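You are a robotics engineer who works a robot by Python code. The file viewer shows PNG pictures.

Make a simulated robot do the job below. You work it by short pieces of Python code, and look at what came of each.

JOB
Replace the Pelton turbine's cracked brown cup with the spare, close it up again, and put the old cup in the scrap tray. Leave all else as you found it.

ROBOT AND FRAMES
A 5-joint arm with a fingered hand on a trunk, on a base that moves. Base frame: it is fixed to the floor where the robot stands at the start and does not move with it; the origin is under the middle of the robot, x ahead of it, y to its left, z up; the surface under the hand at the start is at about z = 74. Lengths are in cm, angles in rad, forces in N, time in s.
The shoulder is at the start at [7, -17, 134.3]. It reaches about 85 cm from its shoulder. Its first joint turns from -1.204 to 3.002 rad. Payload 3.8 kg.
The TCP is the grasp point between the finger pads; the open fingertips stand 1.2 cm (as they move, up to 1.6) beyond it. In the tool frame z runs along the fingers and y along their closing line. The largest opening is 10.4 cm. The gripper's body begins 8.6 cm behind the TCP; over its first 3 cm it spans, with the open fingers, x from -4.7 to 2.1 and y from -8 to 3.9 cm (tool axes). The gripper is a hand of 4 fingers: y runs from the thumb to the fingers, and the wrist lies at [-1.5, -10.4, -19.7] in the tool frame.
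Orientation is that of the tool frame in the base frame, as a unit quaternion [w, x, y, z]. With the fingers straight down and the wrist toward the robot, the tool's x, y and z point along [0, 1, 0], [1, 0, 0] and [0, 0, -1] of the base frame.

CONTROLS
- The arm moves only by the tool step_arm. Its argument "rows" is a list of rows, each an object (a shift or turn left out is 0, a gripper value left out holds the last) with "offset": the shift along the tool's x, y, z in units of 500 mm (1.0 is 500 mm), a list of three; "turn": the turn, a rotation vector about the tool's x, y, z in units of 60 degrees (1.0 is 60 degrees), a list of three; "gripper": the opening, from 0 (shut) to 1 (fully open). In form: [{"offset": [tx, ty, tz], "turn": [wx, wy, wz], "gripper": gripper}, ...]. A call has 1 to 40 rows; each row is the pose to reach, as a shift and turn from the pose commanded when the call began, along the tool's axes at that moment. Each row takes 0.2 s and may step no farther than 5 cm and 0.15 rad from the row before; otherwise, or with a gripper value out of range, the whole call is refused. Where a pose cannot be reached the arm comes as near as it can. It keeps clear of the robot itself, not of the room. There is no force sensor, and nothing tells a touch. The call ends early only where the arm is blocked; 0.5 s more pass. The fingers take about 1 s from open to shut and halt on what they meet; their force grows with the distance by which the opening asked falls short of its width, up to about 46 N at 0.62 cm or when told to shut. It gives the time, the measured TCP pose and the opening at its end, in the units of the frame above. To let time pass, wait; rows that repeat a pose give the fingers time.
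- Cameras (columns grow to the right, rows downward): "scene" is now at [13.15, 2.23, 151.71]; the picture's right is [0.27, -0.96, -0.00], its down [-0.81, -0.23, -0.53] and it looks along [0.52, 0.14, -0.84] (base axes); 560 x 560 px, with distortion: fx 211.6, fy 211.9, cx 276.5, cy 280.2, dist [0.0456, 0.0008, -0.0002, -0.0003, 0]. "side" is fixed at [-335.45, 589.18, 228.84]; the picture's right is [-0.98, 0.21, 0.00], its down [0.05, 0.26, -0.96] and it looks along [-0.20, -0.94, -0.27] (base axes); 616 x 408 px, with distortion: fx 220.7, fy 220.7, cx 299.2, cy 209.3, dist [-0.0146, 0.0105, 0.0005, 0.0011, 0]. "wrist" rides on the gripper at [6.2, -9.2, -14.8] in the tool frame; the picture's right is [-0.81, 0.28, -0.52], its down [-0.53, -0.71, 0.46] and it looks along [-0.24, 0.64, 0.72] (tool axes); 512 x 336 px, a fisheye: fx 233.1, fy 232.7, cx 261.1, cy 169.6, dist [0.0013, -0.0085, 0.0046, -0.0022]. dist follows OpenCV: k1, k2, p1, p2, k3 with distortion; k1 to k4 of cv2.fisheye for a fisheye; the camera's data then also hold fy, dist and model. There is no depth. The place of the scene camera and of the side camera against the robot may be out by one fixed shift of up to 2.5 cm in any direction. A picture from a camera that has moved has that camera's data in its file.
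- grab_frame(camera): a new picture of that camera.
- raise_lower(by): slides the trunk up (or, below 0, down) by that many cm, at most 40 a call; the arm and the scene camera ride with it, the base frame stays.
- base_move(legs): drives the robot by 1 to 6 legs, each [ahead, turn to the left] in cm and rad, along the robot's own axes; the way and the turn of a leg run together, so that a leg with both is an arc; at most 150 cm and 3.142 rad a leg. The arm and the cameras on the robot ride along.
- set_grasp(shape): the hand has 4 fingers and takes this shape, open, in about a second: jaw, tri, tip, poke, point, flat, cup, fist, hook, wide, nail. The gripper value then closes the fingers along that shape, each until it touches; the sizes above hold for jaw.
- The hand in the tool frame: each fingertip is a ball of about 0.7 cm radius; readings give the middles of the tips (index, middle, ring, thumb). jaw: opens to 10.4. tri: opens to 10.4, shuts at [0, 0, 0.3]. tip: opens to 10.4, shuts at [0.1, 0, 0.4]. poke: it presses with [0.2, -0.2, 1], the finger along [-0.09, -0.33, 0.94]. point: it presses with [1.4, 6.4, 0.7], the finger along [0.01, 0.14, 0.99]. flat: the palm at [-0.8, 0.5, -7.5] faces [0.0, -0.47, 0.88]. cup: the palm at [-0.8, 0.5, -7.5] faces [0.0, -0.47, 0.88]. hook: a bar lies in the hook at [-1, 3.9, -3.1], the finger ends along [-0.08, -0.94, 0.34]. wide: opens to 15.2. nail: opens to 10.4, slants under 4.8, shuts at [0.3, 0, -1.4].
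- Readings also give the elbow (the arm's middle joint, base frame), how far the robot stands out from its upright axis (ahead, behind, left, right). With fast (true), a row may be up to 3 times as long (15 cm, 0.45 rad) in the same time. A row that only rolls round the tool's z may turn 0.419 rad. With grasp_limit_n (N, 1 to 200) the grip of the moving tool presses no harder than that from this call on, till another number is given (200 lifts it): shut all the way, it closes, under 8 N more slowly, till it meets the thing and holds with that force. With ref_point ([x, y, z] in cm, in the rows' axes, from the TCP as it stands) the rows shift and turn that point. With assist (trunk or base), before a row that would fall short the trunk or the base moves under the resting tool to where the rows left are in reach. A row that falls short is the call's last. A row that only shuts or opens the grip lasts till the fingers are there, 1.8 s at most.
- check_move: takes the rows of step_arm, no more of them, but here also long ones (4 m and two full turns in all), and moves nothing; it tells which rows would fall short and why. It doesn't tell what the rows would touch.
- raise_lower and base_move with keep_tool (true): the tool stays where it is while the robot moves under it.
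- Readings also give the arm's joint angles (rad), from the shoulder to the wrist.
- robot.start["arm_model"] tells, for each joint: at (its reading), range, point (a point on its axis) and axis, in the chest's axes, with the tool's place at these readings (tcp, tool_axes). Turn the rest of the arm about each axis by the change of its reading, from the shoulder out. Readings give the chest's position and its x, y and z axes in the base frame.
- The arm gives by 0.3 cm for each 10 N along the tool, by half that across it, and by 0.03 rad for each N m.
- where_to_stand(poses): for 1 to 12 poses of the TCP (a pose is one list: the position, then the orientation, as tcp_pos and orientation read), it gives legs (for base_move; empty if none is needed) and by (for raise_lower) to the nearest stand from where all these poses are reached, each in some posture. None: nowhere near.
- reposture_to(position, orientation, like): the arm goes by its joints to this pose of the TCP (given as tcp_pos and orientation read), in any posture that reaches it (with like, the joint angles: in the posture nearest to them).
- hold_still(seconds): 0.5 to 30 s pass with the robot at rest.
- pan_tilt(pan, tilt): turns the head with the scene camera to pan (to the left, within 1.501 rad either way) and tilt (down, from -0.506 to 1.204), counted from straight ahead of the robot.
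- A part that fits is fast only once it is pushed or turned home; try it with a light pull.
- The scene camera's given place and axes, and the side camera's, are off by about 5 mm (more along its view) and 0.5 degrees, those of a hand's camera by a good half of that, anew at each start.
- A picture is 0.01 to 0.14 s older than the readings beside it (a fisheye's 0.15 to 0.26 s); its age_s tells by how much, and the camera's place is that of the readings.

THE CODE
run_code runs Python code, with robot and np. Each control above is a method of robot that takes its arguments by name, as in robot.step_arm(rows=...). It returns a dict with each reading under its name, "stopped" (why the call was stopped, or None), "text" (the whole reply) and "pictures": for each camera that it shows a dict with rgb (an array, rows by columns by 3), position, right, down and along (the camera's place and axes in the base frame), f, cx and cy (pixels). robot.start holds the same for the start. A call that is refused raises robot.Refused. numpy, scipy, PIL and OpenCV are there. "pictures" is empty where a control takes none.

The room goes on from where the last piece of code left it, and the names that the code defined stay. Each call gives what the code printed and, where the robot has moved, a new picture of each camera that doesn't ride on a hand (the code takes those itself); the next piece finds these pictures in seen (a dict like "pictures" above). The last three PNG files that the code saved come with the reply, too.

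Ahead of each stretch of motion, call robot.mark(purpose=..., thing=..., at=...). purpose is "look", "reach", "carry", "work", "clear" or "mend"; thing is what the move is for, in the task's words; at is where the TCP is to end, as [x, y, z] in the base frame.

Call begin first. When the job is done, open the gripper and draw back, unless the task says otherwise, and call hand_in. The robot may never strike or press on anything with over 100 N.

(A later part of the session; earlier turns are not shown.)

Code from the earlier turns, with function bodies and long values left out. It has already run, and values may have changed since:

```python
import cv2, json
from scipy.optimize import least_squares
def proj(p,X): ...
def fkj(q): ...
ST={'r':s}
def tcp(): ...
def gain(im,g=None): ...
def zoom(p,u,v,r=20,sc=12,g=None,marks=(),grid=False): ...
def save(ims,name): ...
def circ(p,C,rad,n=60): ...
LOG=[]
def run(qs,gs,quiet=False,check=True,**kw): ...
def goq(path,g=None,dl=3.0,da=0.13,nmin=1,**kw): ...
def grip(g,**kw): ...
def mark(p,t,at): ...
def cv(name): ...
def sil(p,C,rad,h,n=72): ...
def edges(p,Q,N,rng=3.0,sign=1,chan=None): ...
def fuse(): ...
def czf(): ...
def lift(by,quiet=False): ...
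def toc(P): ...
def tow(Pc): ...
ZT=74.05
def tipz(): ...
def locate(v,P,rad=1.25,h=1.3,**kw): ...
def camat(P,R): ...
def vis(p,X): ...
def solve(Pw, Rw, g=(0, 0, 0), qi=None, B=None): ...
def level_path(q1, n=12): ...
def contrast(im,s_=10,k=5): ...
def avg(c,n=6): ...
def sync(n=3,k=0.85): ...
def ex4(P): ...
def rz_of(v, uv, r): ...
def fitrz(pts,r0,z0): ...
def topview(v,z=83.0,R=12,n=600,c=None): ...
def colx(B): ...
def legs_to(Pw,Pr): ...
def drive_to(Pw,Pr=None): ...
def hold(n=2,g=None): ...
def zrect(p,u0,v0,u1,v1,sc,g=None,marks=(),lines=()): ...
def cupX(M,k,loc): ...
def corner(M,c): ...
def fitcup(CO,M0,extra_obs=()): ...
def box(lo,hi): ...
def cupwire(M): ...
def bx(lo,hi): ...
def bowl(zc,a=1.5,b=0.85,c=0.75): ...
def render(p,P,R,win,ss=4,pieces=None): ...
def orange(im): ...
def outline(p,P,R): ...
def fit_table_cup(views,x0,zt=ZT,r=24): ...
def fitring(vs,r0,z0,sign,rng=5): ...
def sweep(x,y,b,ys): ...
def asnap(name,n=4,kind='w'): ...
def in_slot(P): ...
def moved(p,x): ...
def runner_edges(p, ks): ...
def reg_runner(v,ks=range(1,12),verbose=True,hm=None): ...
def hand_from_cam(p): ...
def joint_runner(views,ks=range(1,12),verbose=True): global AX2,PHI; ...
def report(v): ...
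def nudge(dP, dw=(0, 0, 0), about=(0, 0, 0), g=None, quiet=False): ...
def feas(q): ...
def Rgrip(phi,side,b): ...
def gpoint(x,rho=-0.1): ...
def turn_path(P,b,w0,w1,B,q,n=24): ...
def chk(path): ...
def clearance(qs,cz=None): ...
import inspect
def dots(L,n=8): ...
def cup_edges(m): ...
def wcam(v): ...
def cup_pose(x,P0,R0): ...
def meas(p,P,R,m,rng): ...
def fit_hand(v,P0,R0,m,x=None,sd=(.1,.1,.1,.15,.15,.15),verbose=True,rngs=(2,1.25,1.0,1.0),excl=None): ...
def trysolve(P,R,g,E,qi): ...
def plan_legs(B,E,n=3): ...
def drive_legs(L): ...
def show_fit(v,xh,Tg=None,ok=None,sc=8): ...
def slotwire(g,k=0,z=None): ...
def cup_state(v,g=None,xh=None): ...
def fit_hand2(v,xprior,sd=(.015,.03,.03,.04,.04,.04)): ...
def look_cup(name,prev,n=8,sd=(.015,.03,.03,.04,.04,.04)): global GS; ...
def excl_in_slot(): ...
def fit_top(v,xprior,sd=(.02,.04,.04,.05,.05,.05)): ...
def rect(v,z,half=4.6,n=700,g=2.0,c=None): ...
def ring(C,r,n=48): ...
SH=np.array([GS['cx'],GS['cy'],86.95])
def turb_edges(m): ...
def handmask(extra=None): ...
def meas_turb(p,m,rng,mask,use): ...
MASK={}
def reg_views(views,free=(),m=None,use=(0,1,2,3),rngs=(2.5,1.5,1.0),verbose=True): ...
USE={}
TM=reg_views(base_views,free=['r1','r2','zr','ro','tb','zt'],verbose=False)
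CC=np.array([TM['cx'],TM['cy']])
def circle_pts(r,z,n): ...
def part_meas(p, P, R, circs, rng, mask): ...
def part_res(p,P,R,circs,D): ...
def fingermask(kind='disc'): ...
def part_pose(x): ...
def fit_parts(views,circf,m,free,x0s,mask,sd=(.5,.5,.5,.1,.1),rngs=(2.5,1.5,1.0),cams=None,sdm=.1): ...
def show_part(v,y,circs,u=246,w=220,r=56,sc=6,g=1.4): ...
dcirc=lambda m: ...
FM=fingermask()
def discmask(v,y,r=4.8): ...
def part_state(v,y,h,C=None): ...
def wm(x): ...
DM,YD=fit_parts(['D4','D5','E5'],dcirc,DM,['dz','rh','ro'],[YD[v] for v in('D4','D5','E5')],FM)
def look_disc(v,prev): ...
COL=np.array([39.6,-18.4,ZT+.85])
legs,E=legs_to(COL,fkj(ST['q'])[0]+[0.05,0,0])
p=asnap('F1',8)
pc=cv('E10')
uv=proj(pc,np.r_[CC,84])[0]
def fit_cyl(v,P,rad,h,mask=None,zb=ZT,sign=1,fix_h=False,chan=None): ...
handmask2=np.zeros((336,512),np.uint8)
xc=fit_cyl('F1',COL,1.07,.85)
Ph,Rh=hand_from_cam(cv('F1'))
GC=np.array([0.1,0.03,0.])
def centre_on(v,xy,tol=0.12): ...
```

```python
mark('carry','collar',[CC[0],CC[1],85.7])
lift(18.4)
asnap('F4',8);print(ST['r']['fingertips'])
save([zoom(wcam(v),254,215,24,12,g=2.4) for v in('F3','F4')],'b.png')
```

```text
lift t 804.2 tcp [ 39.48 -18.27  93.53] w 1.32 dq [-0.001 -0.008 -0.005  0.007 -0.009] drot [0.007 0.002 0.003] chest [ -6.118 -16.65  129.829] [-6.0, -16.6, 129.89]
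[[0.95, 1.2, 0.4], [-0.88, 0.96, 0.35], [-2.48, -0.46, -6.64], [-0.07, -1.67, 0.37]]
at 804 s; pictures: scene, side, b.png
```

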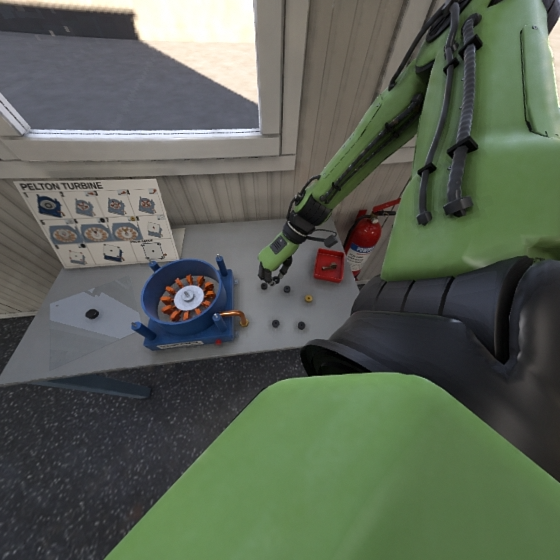

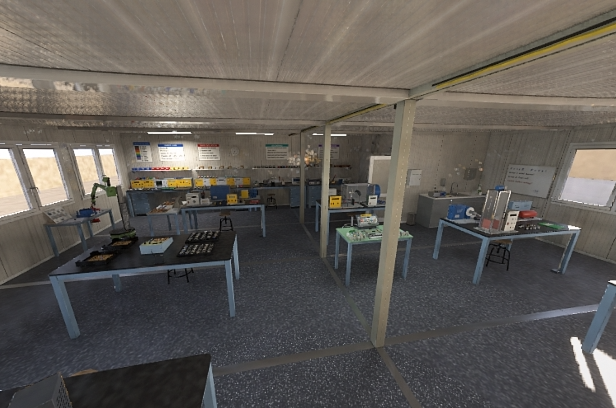

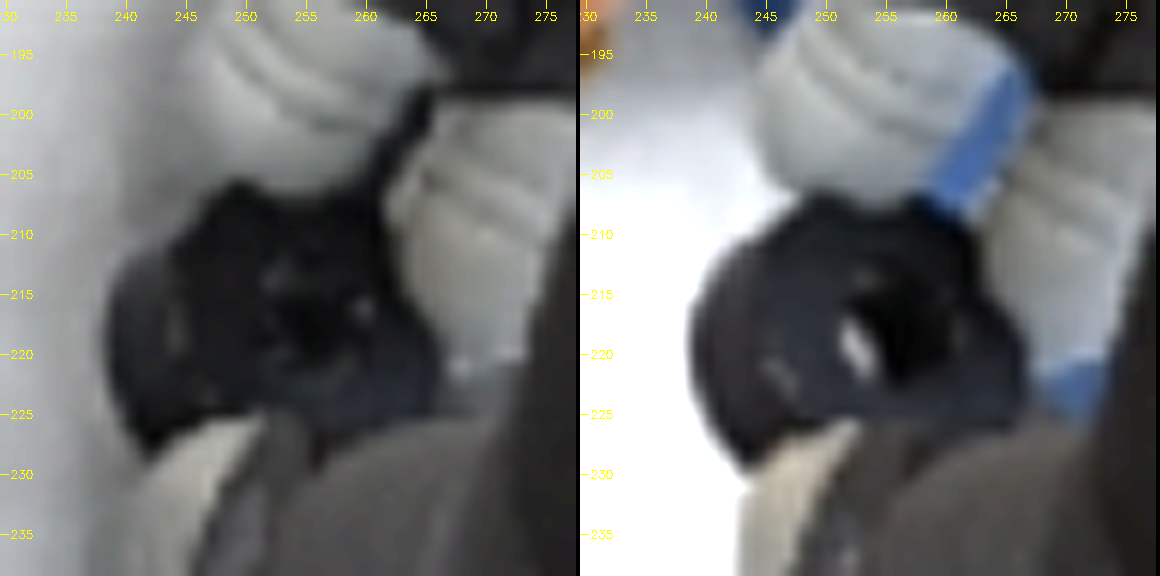

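```python
_,o=fit_parts(['E2'],dcirc,DM,[],[YD['E5']],FM);YD.update(o)
_,o=fit_parts(['E3'],dcirc,DM,[],[YD['E5']],FM);YD.update(o)
qE=LOG[[i for i,l in enumerate(LOG) if abs(l[2][2]-75.59)<.005 and abs(l[2][0]-33.73)<.005][0]];print(qE[4][2]+fkj(qE[0])[0][2]+.2, 'table',[qE[4][2]+0.025+fkj(qE[0])[0][2]+.2-YD[v][2]-1.56 for v in('E2','E3')])
for v in('O1','O2','O3','O4','O5','B1','B2','B3','B4'):
    USE[v]=(2,3);MASK[v]=handmask(proj(cv(v),ring(np.r_[CC,83.4],4.9)))
reg_views(['O1','O2','O3','O4','O5'])
ims=[]
for v in('O1','O2','O5'):
    pc=cv(v);uv=proj(pc,np.r_[CC,85.3])[0]
    ims.append(zoom(pc,uv[0],uv[1],24,10,g=1.3,marks=[(proj(pc,ring(np.r_[CC,85.53],1.06)),(0,255,0)),(proj(pc,ring(np.r_[CC,84.53],1.06)),(255,0,0)),(proj(pc,ring(np.r_[CC,86.95],.3,12)),(0,255,255))]))
save(ims,'b.png')
for v in('O1','O2'): fit_cyl(v,CC,1.06,1.0,zb=84.53,mask=np.zeros((336,512),np.uint8))
for v in('F1','F2'): fit_cyl(v,xc,1.06,1.0)
```

```text
E2 [0.153 0.201 0.356 0.003 0.003] sd [0.01  0.015 0.033 0.006 0.007] [41, 15, 20] 0.18
E3 [0.286 0.08  0.235 0.002 0.009] sd [0.009 0.01  0.022 0.005 0.007] [53, 7, 20] 0.18
75.7240239877376 table [np.float64(73.83270879954885), np.float64(73.95377705116678)]
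O1 [-0.006 -0.003 -0.     0.035 -0.063 -0.   ] [(58, 0.1), (57, 0.16)]
O2 [ 0.    -0.002 -0.     0.028  0.02   0.045] [(47, 0.16), (44, 0.18)]
O3 [ 0.    -0.002  0.    -0.068 -0.049  0.084] [(46, 0.17), (45, 0.23)]
O4 [ 0.001 -0.002  0.001 -0.112 -0.14   0.148] [(50, 0.17), (51, 0.18)]
O5 [-0.001 -0.003  0.    -0.062 -0.143  0.   ] [(54, 0.17), (56, 0.13)]
O1 cyl [42.477  9.489  1.06   1.154] 72
O2 cyl [42.464  9.499  1.066  0.994] 63
F1 cyl [ 39.481 -18.218   1.061   0.992] 66
F2 cyl [ 39.528 -18.35    1.035   1.057] 72
at 804 s; pictures: b.png
```

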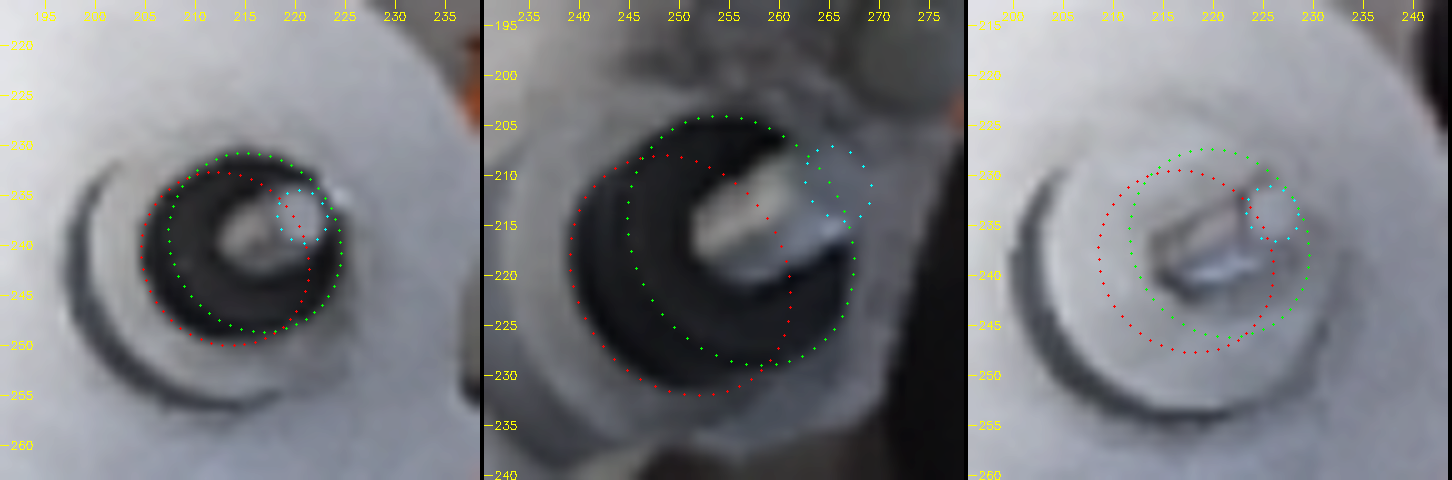

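```python
zF=111.585+fkj(ST['q'])[0][2]+.2-74.95;print('collar top in tool',zF)
legs,E=legs_to(SH,fkj(ST['q'])[0]+fkj(ST['q'])[1]@[0.15,0,0]);print(legs,E,colx(E))
drive_legs(legs)
lift(89.3-tipz())
asnap('F5',10);v='F5';USE[v]=(2,3);MASK[v]=handmask(proj(cv(v),ring(np.r_[CC,83.4],4.9)));reg_views([v]);print(hand_from_cam(cv(v))[0],tipz())
pc=cv(v)
save([zoom(pc,246,220,28,12,g=1.6,marks=[(proj(pc,ring(np.r_[CC,86.95],.3,12)),(0,255,255)),(proj(pc,ring(np.r_[CC,84.53],1.68)),(0,255,0))]),zoom(pc,246,220,28,12,g=3)],'b.png')
```

```text
collar top in tool 0.5360505916444822
[[10.548829467786312, 0.4500812549865296]] [ 0.83  -8.774  1.07 ] 8.726545410286857
drive t 806.3 tcp [42.62  9.68 93.5 ] w 1.36 dq [-0.001 -0.008 -0.003  0.005 -0.008] drot [0.005 0.006 0.004] chest [  0.874  -8.734 129.799] [0.85, -8.72, 129.89]
lift t 807.5 tcp [42.54  9.62 89.27] w 1.36 dq [ 0.002 -0.007 -0.003  0.009 -0.006] drot [0.007 0.005 0.004] chest [  0.794  -8.794 125.569] [0.77, -8.83, 125.53]
F5 [ 0.002 -0.001  0.001 -0.075 -0.056 -0.011] [(49, 0.19), (54, 0.21)]
[42.641  9.592 89.29 ] 89.27242023665778
at 807 s; pictures: scene, side, b.png
```

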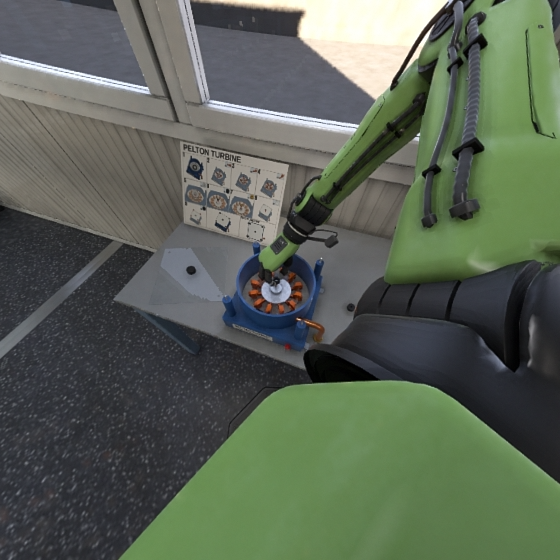

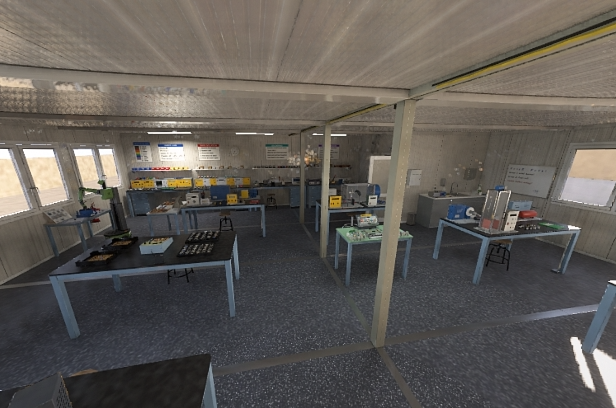

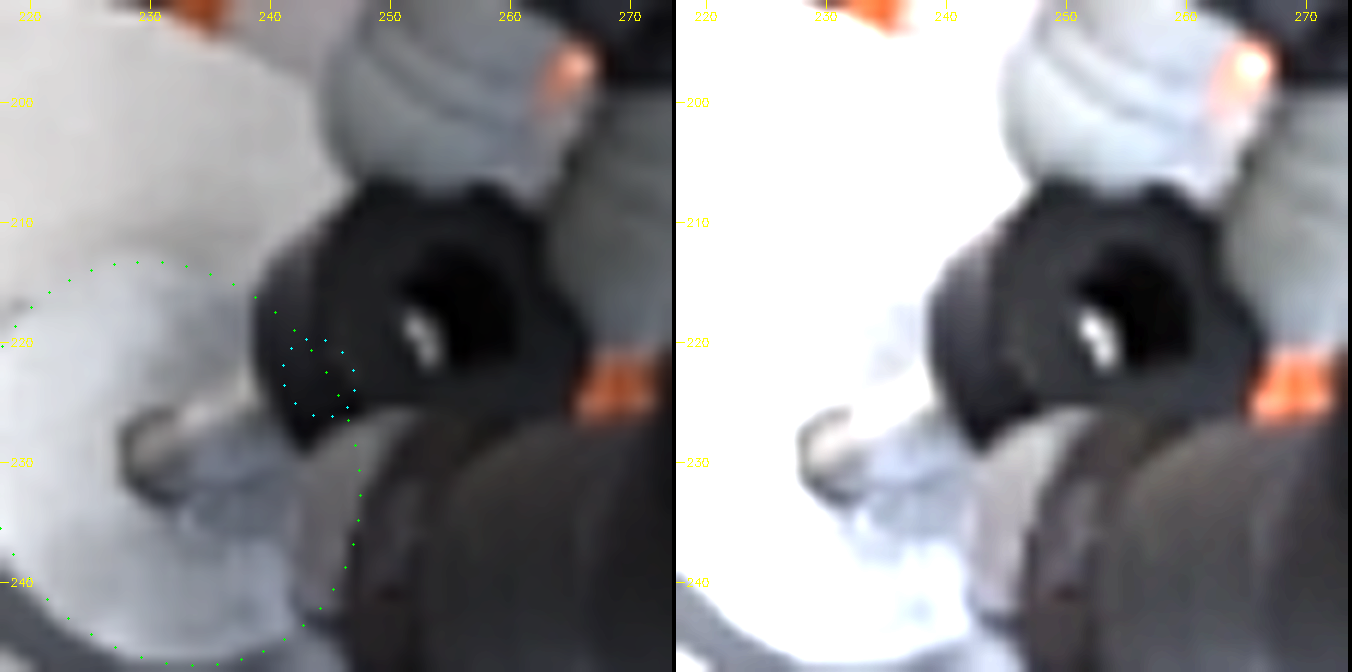

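```python
_te=turb_edges
def turb_edges(m):
    X,T,K=_te(m);a=np.linspace(0,2*np.pi,90,endpoint=False)
    return np.vstack([X,np.c_[m['cx']+m['dx']+m['R']*np.cos(a),m['cy']+m['dy']+m['R']*np.sin(a),np.full(90,m['zd'])]]),np.vstack([T,np.c_[-np.sin(a),np.cos(a),0*a]]),np.r_[K,np.full(90,4)]
_src=inspect.getsource(meas_turb).replace('[o0,o1,o2,o1]','[o0,o1,o2,o1,o1]').replace('[s0,s1,s2,s1]','[s0,s1,s2,s1,s1]');exec(_src)
TM.update(dx=0.,dy=-.03,R=4.594,zd=83.35)
for v in('F5','E10'): USE[v]=(1,2,3,4);MASK[v]=handmask()
TM=reg_views(['F5','E10'],free=['phi','dx','dy','zd']);print(hand_from_cam(cv('F5'))[0],tipz())
def lcam(v):
    p=wcam(v);p['rgb']=np.clip(70*np.log1p(p['rgb'].astype(float)/8),0,255);return p
ccirc=lambda m:[(m['r'],-m['h'],40,1,1),(m['r'],0,40,-1,1),(m['ro'],0,20,-1,1),(m['ro'],-m['h'],24,-1,-1),(m['ro'],0,24,1,-1)]
def fmask(polys):
    m=np.zeros((336,512),np.uint8)
    for P_ in polys: cv2.fillPoly(m,[np.int32(P_)],1)
    return m
CMK=fmask([[(247,195),(249,208),(257,208),(262,211),(264,219),(268,220),(280,200)],[(243,226),(250,224),(268,225),(280,240),(240,245)]])
COLM=dict(r=1.06,h=1.0,ro=.43)
ims=[]
for v in('F4','F5'):
    _,o=fit_parts([v],ccirc,COLM,[],[np.array([.1,0,.54,0,0])],CMK,sd=(.3,.3,.05,.08,.08),cams=[wcam(v)],rngs=(2,1.25,1));YD.update(o);ims.append(show_part(v,YD[v],ccirc(COLM),253,217,20,16,2.5))
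save(ims,'b.png');bot,ax,ab=part_state('F5',YD['F5'],1.0)
```

```text
F5 [ 0.001 -0.001  0.001 -0.067 -0.04   0.   ] [(19, 0.21), (48, 0.19), (54, 0.21)]
E10 [ 0.    -0.003  0.    -0.15  -0.214  0.095] [(21, 0.25), (57, 0.17), (56, 0.18)]
{'phi': (-0.553, 0.003), 'dx': (-0.004, 0.009), 'dy': (-0.065, 0.013), 'zd': (83.305, 0.03)}
[42.646  9.593 89.291] 89.27242023665778
F4 [ 0.038 -0.026  0.525 -0.049  0.024] sd [0.027 0.034 0.048 0.03  0.027] [11, 3, 3, 6, 5] 0.17
F5 [ 0.073 -0.009  0.484 -0.021 -0.   ] sd [0.037 0.046 0.081 0.022 0.023] [11, 3, 8, 7, 4] 0.16
F5 top [42.602  9.539 88.807] bottom offset [0.09  0.076] z 87.81 axis [ 0.02  -0.028]
at 807 s; pictures: b.png
```

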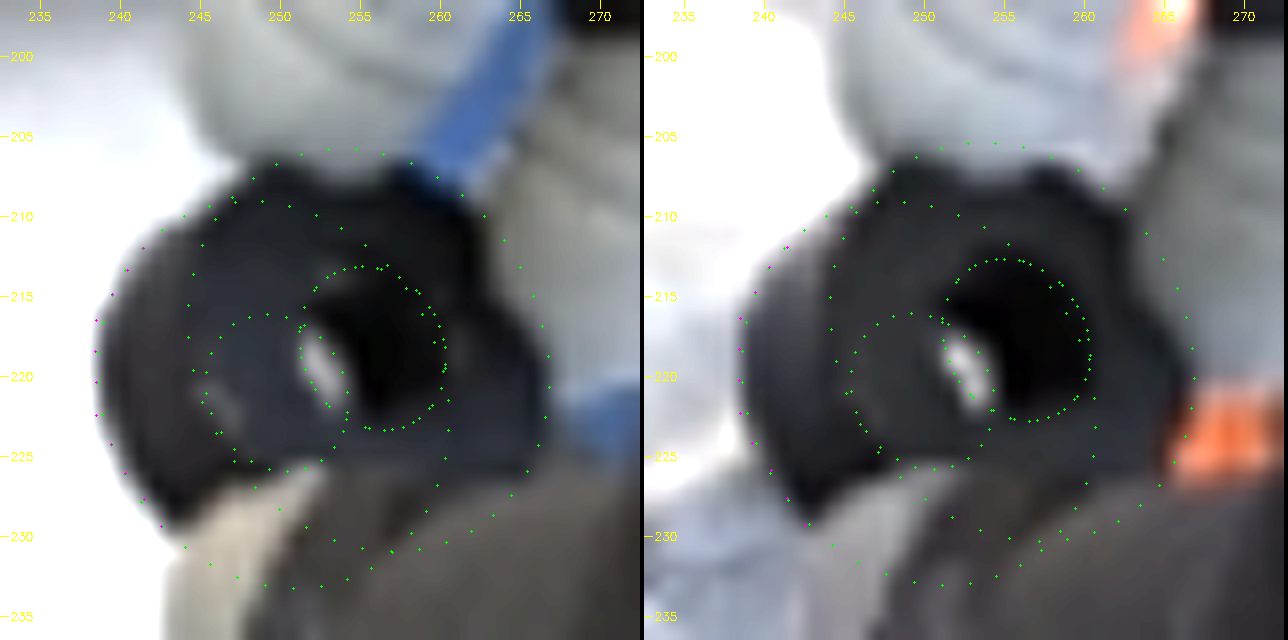

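```python
q1,dz=nudge([-0.085,-0.095],(-0.012,-0.008,0),about=ab)
goq(q1,nmin=2)
lift(87.2-(bot[2]+dz))
def look_small(v,prev,circ_,m,mask,h,C=None,sd=(.3,.3,.05,.08,.08),use=(1,2,3,4),z=None):
    asnap(v,10);y=YD[prev].copy();y[3:]*=.5
    if z is not None:y[2]=z
    _,o=fit_parts([v],circ_,m,[],[y],mask,sd=sd,rngs=(2,1.25,1));YD.update(o);USE[v]=use;MASK[v]=handmask();reg_views([v]);s=part_state(v,YD[v],h,C);print('hand',hand_from_cam(cv(v))[0],'tipz %.2f'%tipz())
    save([show_part(v,YD[v],circ_(m),253,217,22,14,2.2),zoom(cv(v),246,220,44,7,g=1.4)],'b.png');return s
bot,ax,ab=look_small('F6','F5',ccirc,COLM,CMK,1.0,z=.48)
```

```text
nudge dz -0.18
 t 808.1 tcp [42.46  9.5  89.  ] w 1.34 dq [ 0.    -0.009 -0.001  0.005 -0.009] drot [0.008 0.003 0.003] chest [  0.811  -8.837 125.475] [0.78, -8.81, 125.53]
lift t 808.8 tcp [42.45  9.53 88.63] w 1.33 dq [ 0.    -0.009 -0.001  0.003 -0.01 ] drot [0.008 0.003 0.001] chest [  0.801  -8.807 125.105] [0.83, -8.84, 124.99]
F6 [ 0.05  -0.087  0.46  -0.075  0.036] sd [0.028 0.037 0.05  0.035 0.029] [11, 3, 3, 7, 6] 0.2
F6 [-0.001 -0.002  0.001  0.002 -0.115  0.097] [(15, 0.27), (50, 0.21), (50, 0.21)]
F6 top [42.625  9.358 88.252] bottom offset [ 0.059 -0.106] z 87.25 axis [ 0.073 -0.027]
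hand [42.589  9.451 88.712] tipz 88.60
at 809 s; pictures: scene, side, b.png
```

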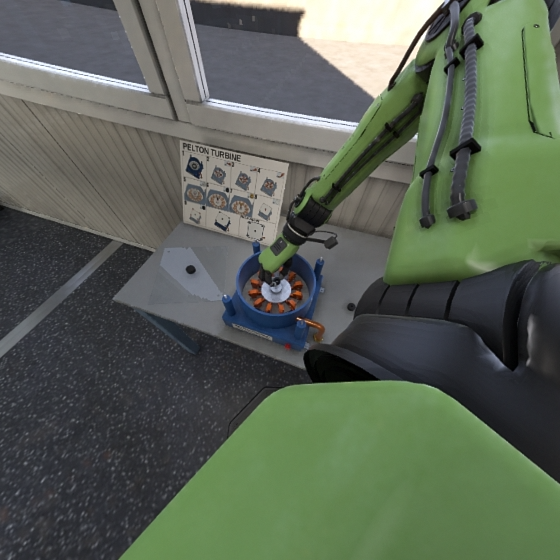

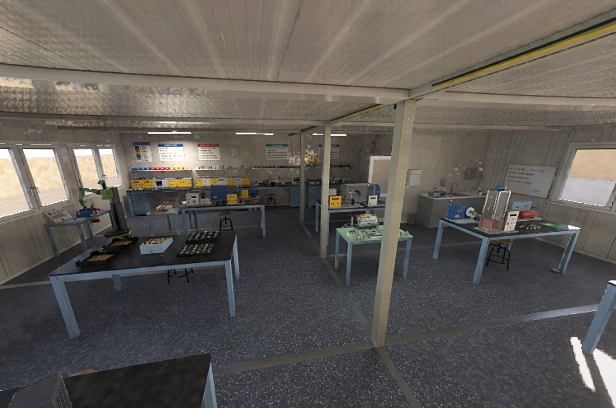

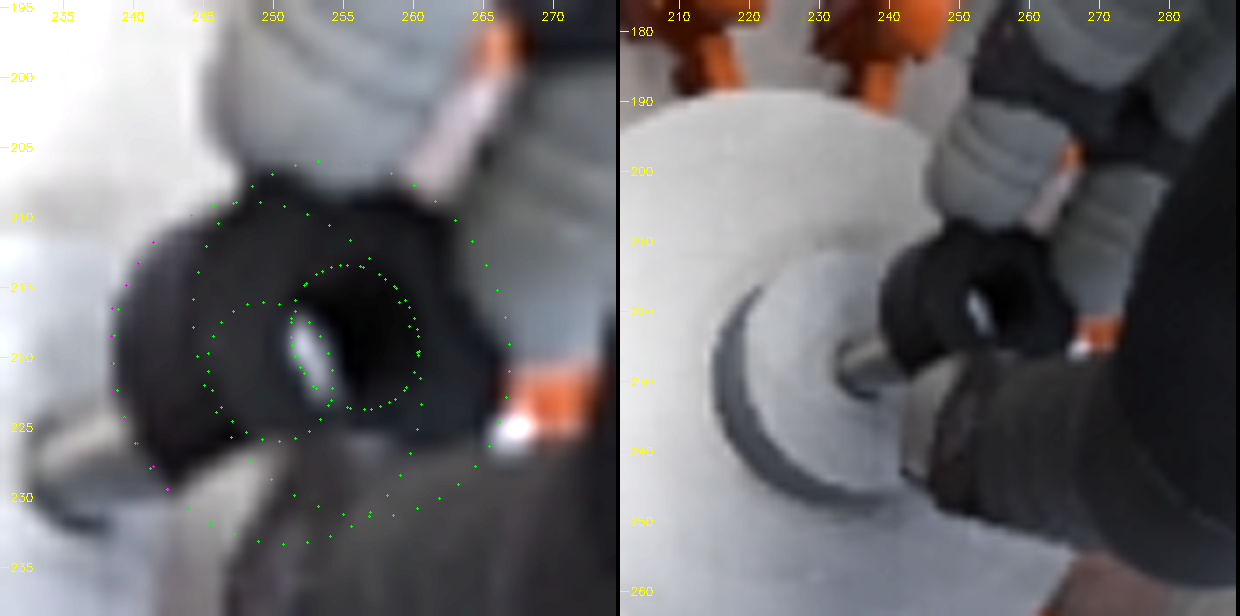

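```python
mark('work','collar',[CC[0],CC[1],85.9])
lift(-0.65)
bot,ax,ab=look_small('F7','F6',ccirc,COLM,CMK,1.0,sd=(.3,.3,.15,.1,.1))
save([zoom(wcam(v),252,217,20,12,g=2.2) for v in('F5','F6','F7')],'c.png')
```

```text
lift t 809.5 tcp [42.44  9.57 88.09] w 1.33 dq [ 0.002 -0.007 -0.001  0.003 -0.009] drot [0.009 0.002 0.001] chest [  0.791  -8.767 124.565] [0.75, -8.92, 124.5]
F7 [ 0.203 -0.36  -0.072 -0.078 -0.   ] sd [0.052 0.073 0.121 0.021 0.024] [10, 3, 9, 7, 3] 0.19
F7 [-0.001  0.     0.     0.031 -0.087 -0.017] [(17, 0.21), (51, 0.14), (50, 0.19)]
F7 top [42.733  9.1   88.214] bottom offset [ 0.189 -0.336] z 87.22 axis [ 0.052 -0.055]
hand [42.597  9.49  88.143] tipz 87.98
at 810 s; pictures: scene, side, b.png, c.png
```

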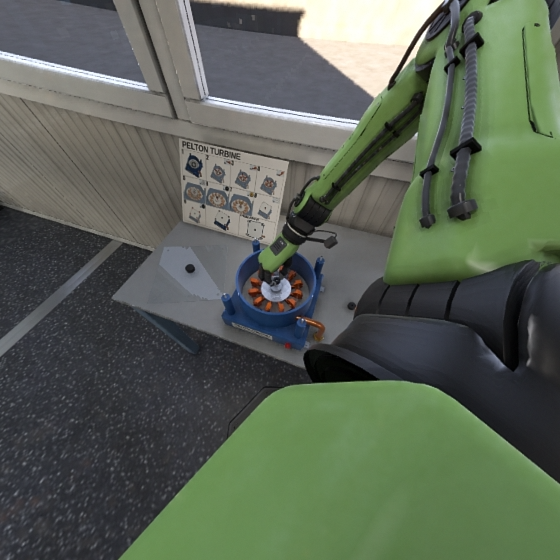

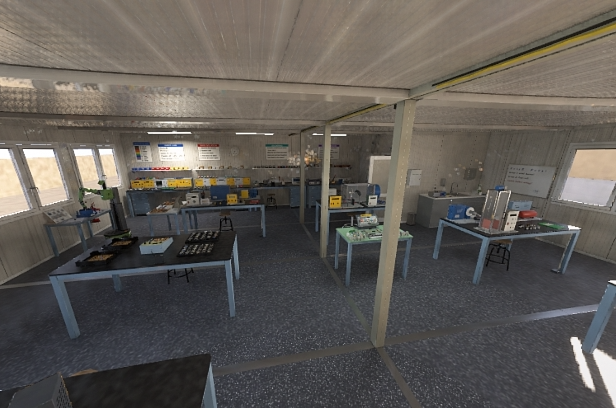

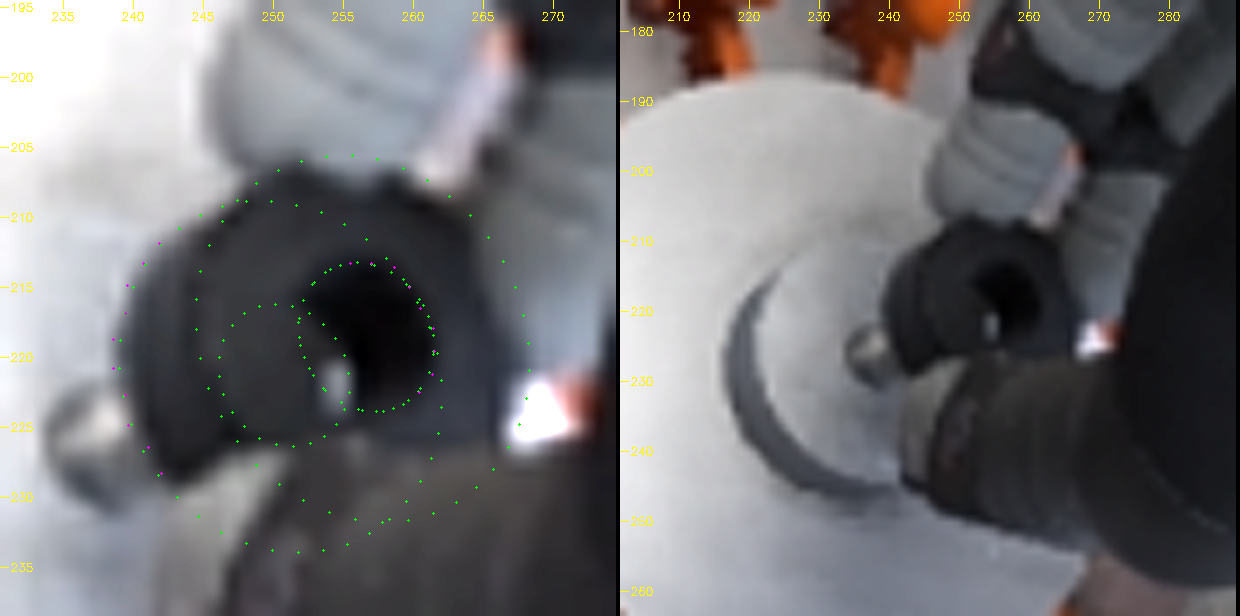

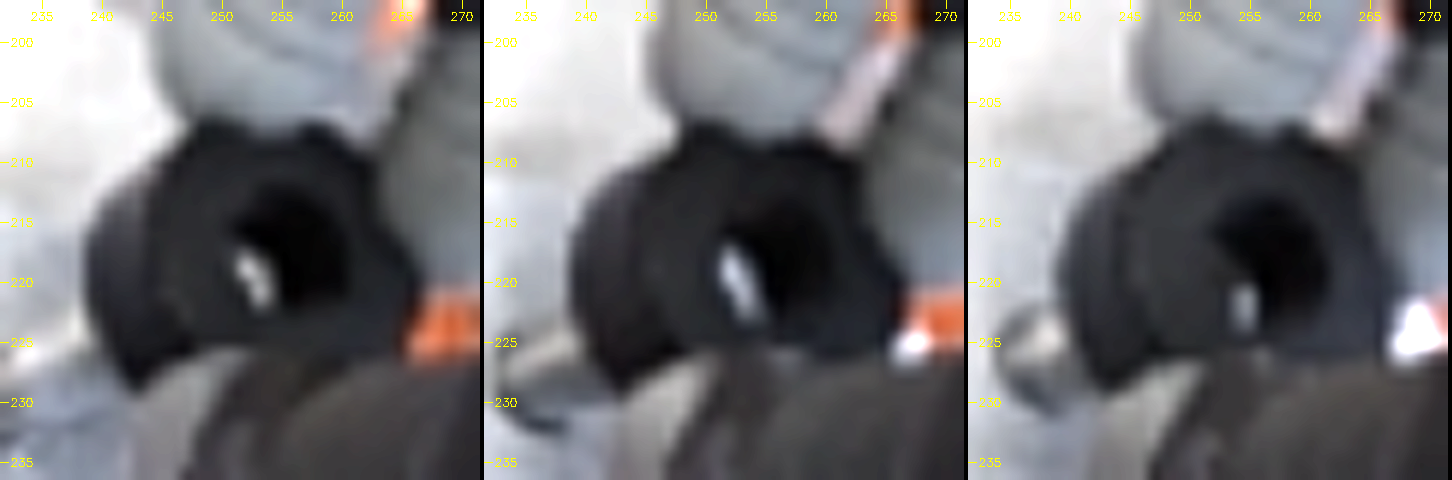

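```python
ims=[]
for v in('F6','F7'):
    pc=cv(v);P,R=part_pose(YD[v]);print(v,'tip',proj(pc,np.r_[CC,86.95]),'hole bottom',proj(wcam(v),P-R[:,2]),'hole top',proj(wcam(v),P))
    ims.append(zoom(pc,248,220,18,19,g=4,marks=[(proj(pc,ring(np.r_[CC,86.95],.3,14)),(0,255,255)),(proj(pc,ring(np.r_[CC,84.53],.4,14)),(255,0,0)),(proj(wcam(v),P+circle_pts(.43,-1,16)[0]@R.T),(0,255,0))]))
save(ims,'b.png')
for z in(.45,.35,.25):
    _,o=fit_parts(['F7'],ccirc,COLM,[],[np.array([.05,-.08,z,-.04,0])],CMK,sd=(.3,.3,.005,.08,.08),rngs=(2,1.25,1));part_state('F7',o['F7'],1.0)
```

```text
F6 tip [[248.953 221.121]] hole bottom [[249.886 221.035]] hole top [[255.913 218.572]]
F7 tip [[251.842 219.279]] hole bottom [[250.831 221.29 ]] hole top [[256.713 218.566]]
F7 [-0.013 -0.058  0.449 -0.07   0.005] sd [0.021 0.02  0.005 0.022 0.028] [9, 2, 9, 8, 3] 0.31
F7 top [42.652  9.464 87.694] bottom offset [0.11  0.019] z 86.70 axis [ 0.049 -0.047]
F7 [ 0.034 -0.116  0.349 -0.074  0.004] sd [0.021 0.018 0.005 0.02  0.03 ] [10, 2, 9, 8, 3] 0.27
F7 top [42.664  9.389 87.794] bottom offset [ 0.121 -0.052] z 86.80 axis [ 0.051 -0.05 ]
F7 [ 0.076 -0.173  0.249 -0.076  0.007] sd [0.02  0.016 0.005 0.022 0.032] [10, 2, 9, 7, 3] 0.24
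F7 top [42.679  9.32  87.894] bottom offset [ 0.131 -0.122] z 86.90 axis [ 0.055 -0.049]
at 810 s; pictures: b.png
```

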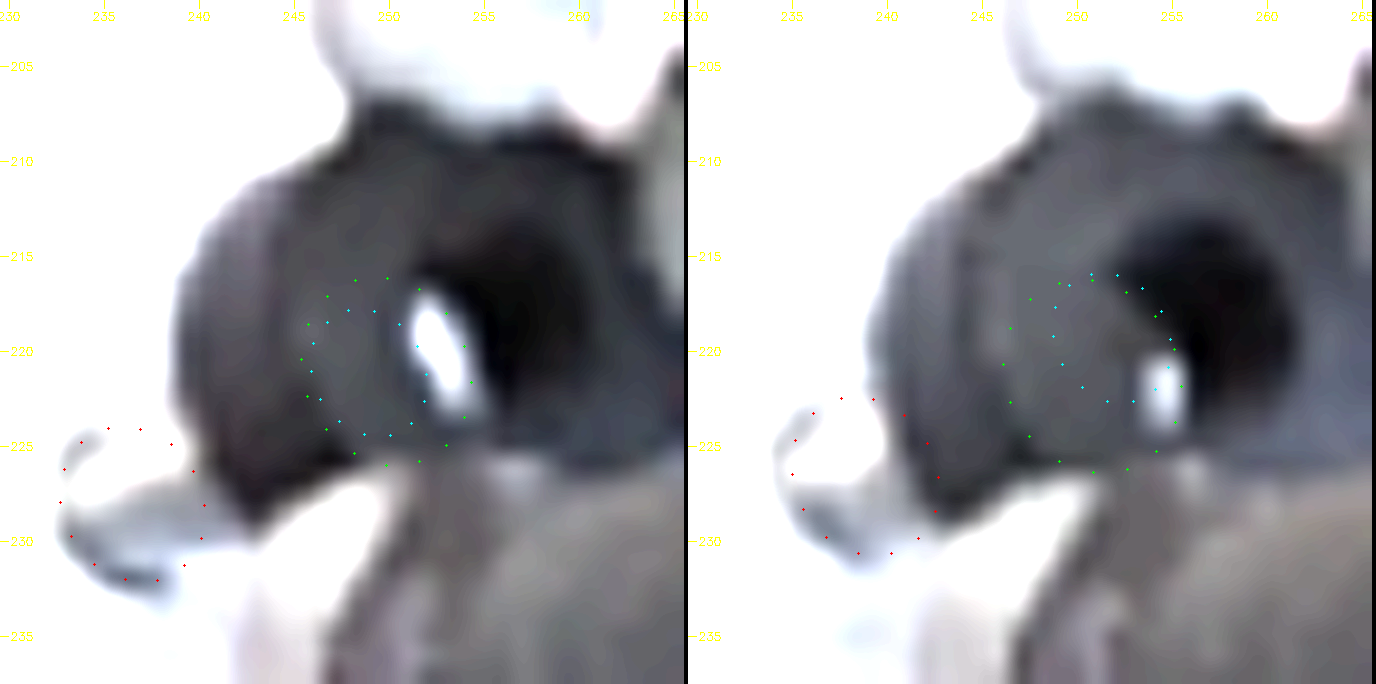

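```python
P,R=part_pose(o['F7']);ab=P-R[:,2]
q1,dz=nudge([-0.12,0.07],(-0.025,-0.025,0),about=ab);p_a,r_a,_=fkj(ST['q']);p_b,r_b,_=fkj(q1);print('dz at collar',((p_b+r_b@ab)-(p_a+r_a@ab))[2])
for w in[(0,0,0),(-.012,-.012,0),(-.025,0,0),(0,-.025,0)]:
    qq,_=nudge([-0.12,0.07],w,about=ab);p_b,r_b,_=fkj(qq);print(w,((p_b+r_b@ab)-(p_a+r_a@ab))[2])
```

```text
nudge dz -0.15
dz at collar -0.15340209231882085
nudge dz 0.1
(0, 0, 0) 0.09764910388102521
nudge dz -0.02
(-0.012, -0.012, 0) -0.02385732498846238
nudge dz 0.15
(-0.025, 0, 0) 0.15073455338747976
nudge dz -0.2
(0, -0.025, 0) -0.19561717682128688
at 810 s; pictures: none, as the robot has not moved
```

```python
q1,dz=nudge([-0.12,0.07],(-0.025,-0.012,0),about=ab)
goq(q1,nmin=2)
YD['F7']=o['F7']
bot,ax,ab=look_small('F8','F7',ccirc,COLM,CMK,1.0,z=.35)
def show_tip(vs,tip,h,ro,g=3.5):
    ims=[]
    for v in vs:
        pc=cv(v);P,R=part_pose(YD[v]);a=proj(pc,tip)[0];b=proj(wcam(v),P-h*R[:,2])[0];c=proj(wcam(v),P)[0];u=(c-b)/np.linalg.norm(c-b)
        print(v,'tip',a,'hole bottom',b,'top',c,'along %.2f cm, across %.2f cm'%((a-b)@u/np.linalg.norm(c-b)*h,(a-b)@[-u[1],u[0]]/11.8))
        ims.append(zoom(pc,250,219,18,19,g=g,marks=[(proj(pc,ring(tip,.3,14)),(0,255,255)),(proj(wcam(v),P+circle_pts(ro,-h,16)[0]@R.T),(0,255,0))]))
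    save(ims,'c.png')
show_tip(['F7','F8'],np.r_[CC,86.95],1.0,.43)
```

```text
nudge dz 0.0
 t 810.3 tcp [42.3   9.7  87.95] w 1.25 dq [ 0.001 -0.008 -0.004  0.006 -0.009] drot [0.005 0.005 0.005] chest [  0.786  -8.739 124.428] [0.86, -8.77, 124.58]
F8 [ 0.117 -0.153  0.299 -0.07   0.019] sd [0.034 0.046 0.076 0.027 0.027] [11, 2, 8, 7, 2] 0.18
F8 [ 0.004  0.001  0.     0.035 -0.073  0.144] [(22, 0.21), (49, 0.17), (50, 0.12)]
F8 top [42.555  9.418 87.859] bottom offset [ 0.013 -0.063] z 86.86 axis [ 0.049 -0.011]
hand [42.513  9.612 88.153] tipz 87.98
F7 tip [251.842 219.279] hole bottom [250.827 221.193] top [256.662 218.548] along 0.27 cm, across -0.11 cm
F8 tip [251.139 220.349] hole bottom [250.058 220.921] top [255.999 218.275] along 0.19 cm, across -0.01 cm
at 810 s; pictures: scene, side, b.png, c.png
```

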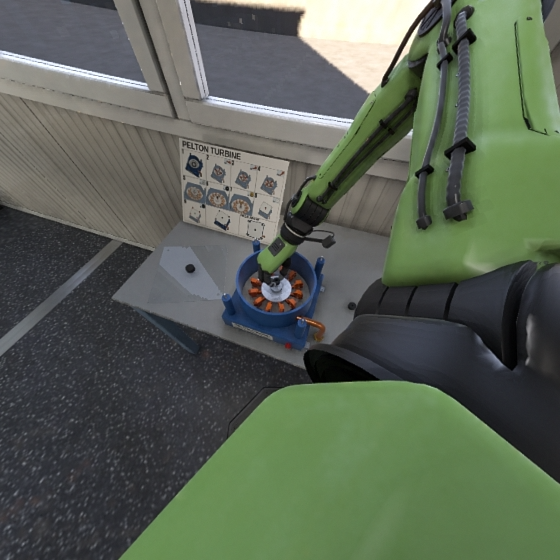

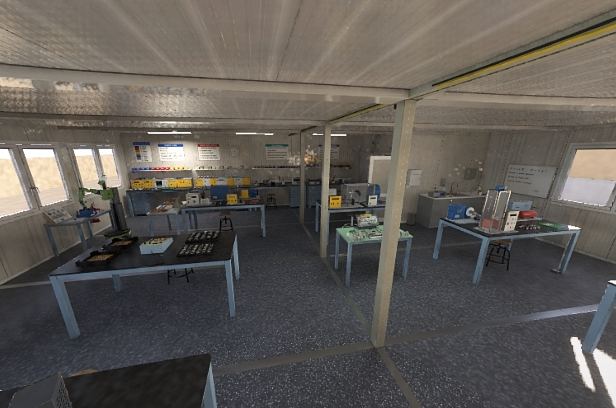

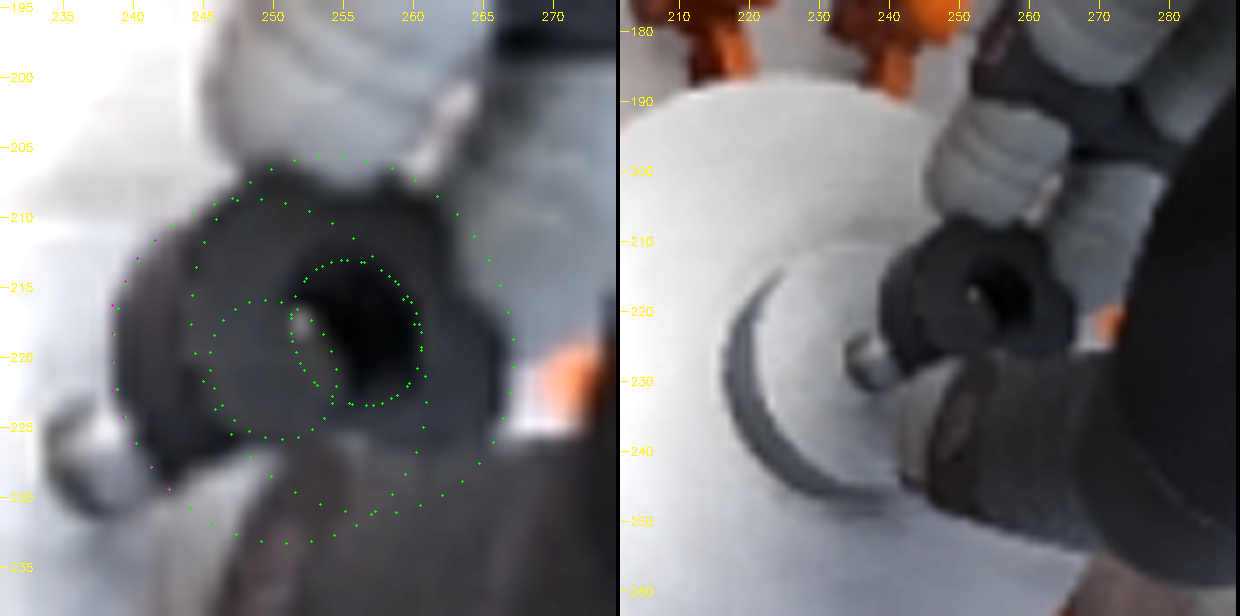

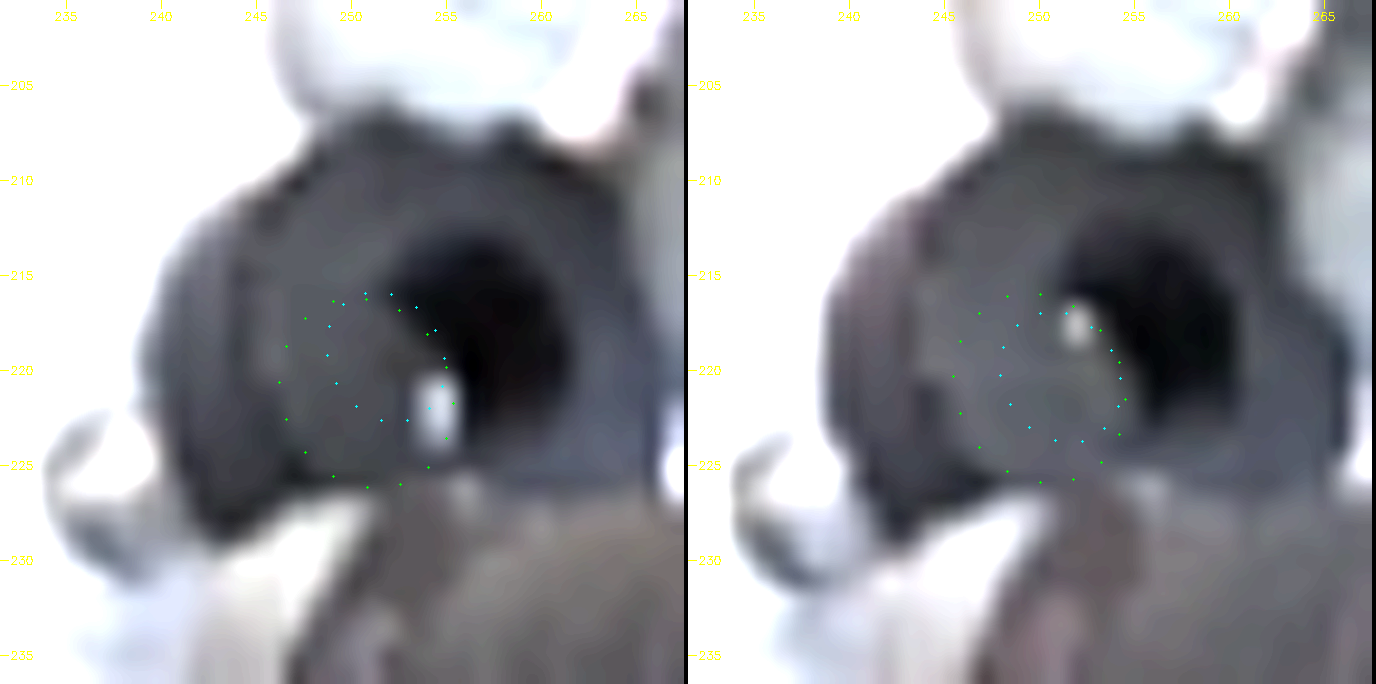

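```python
lift(-0.6)
bot,ax,ab=look_small('F9','F8',ccirc,COLM,CMK,1.0,z=.35)
show_tip(['F8','F9'],np.r_[CC,86.95],1.0,.43)
```

```text
lift t 810.9 tcp [42.41  9.76 87.3 ] w 1.25 dq [ 0.001 -0.01  -0.004  0.004 -0.009] drot [0.007 0.001 0.002] chest [  0.896  -8.679 123.778] [0.81, -8.8, 123.93]
F9 [ 0.032 -0.195  0.349 -0.108  0.169] sd [0.022 0.032 0.045 0.047 0.032] [11, 3, 5, 0, 6] 0.11
F9 [-0.     0.     0.001  0.023 -0.103  0.279] [(22, 0.28), (48, 0.19), (49, 0.13)]
F9 top [42.619  9.441 87.451] bottom offset [-0.049 -0.128] z 86.47 axis [0.174 0.078]
hand [42.487  9.601 87.794] tipz 87.41
F8 tip [251.139 220.349] hole bottom [250.058 220.921] top [255.999 218.275] along 0.19 cm, across -0.01 cm
F9 tip [253.424 219.452] hole bottom [249.219 220.718] top [256.397 219.392] along 0.60 cm, across -0.04 cm
at 811 s; pictures: scene, side, b.png, c.png
```

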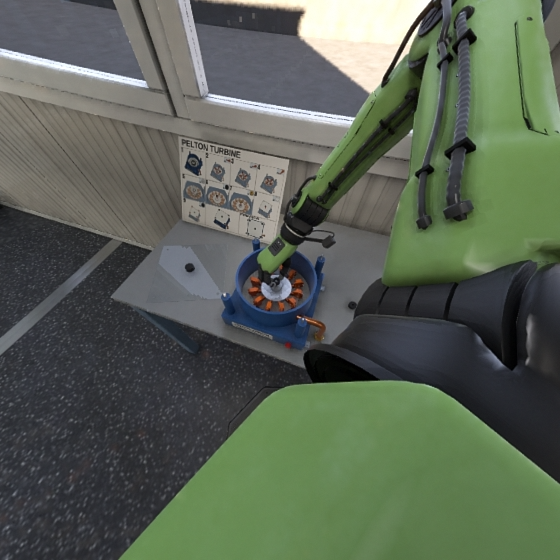

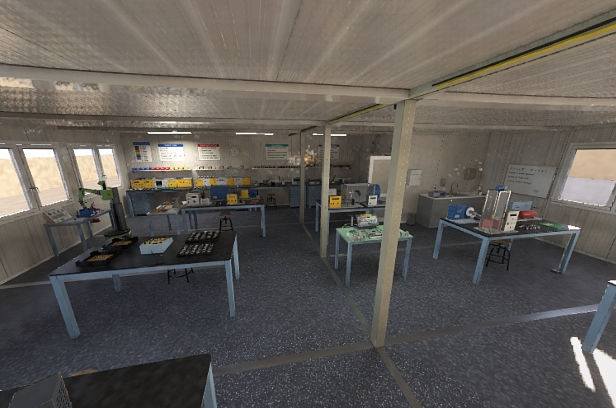

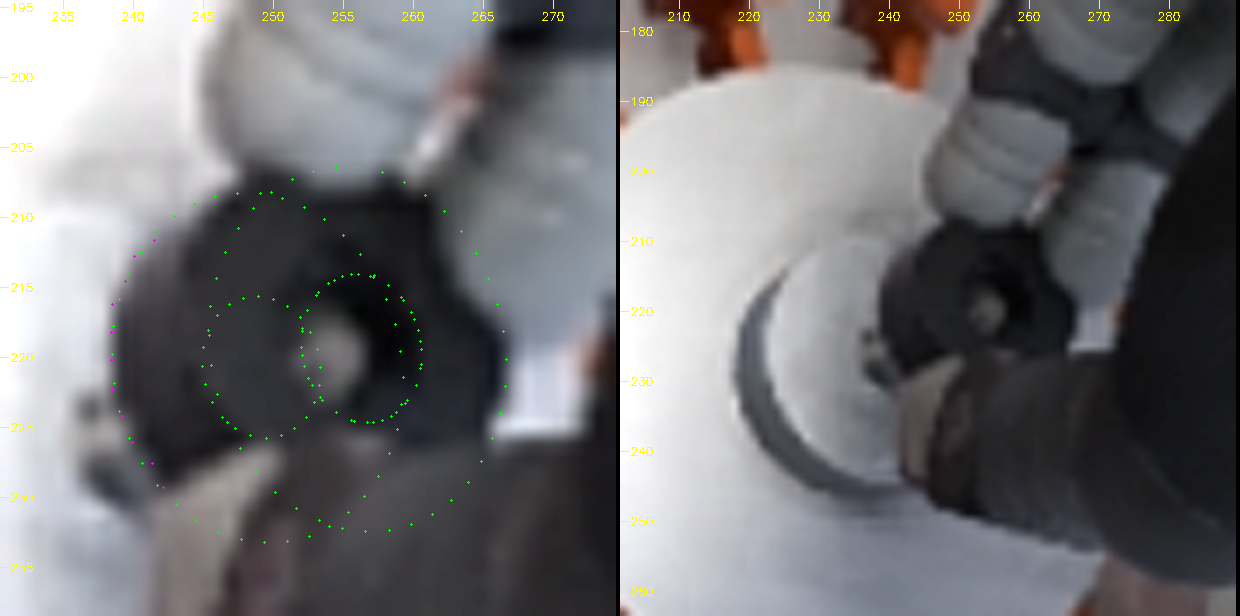

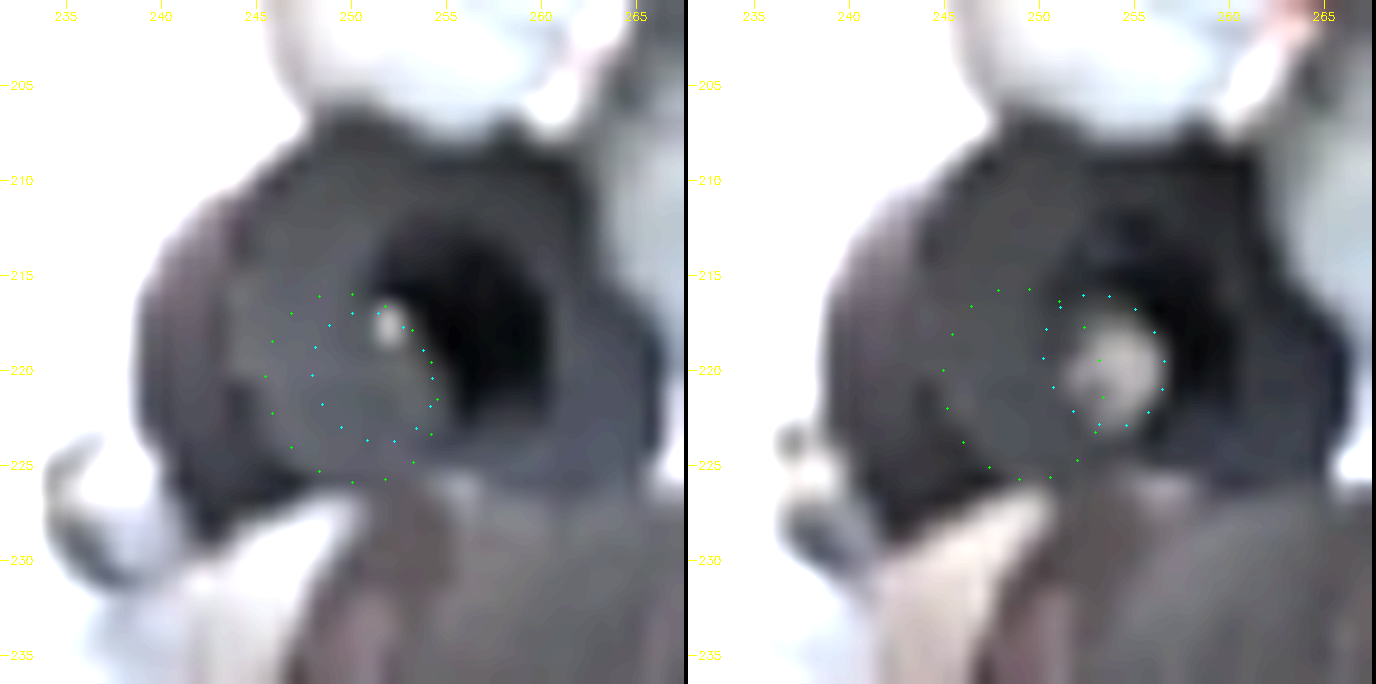

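```python
lift(-1.85)
v='F10';asnap(v,8);USE[v]=(1,2,3,4);MASK[v]=handmask();reg_views([v]);print(hand_from_cam(cv(v))[0])
def stack_marks(pc): return [(proj(pc,ring(np.r_[CC,85.53],1.06)),(0,255,0)),(proj(pc,ring(np.r_[CC,84.53],1.06)),(255,0,0)),(proj(pc,ring(np.r_[CC,86.95],.3,12)),(0,255,255))]
save([zoom(cv(v),252,217,24,13,g=2,marks=stack_marks(cv(v))) for v in('F10','O3')],'b.png')
```

```text
lift t 811.7 tcp [42.2   9.75 85.76] w 1.28 dq [ 0.005 -0.008 -0.004  0.008 -0.007] drot [ 0.008 -0.001  0.002] chest [  0.686  -8.688 122.238] [0.7, -8.86, 122.15]
F10 [-0.001  0.001  0.002 -0.012  0.002  0.047] [(21, 0.23), (45, 0.17), (47, 0.19)]
[42.398  9.655 85.85 ]
at 812 s; pictures: scene, side, b.png
```

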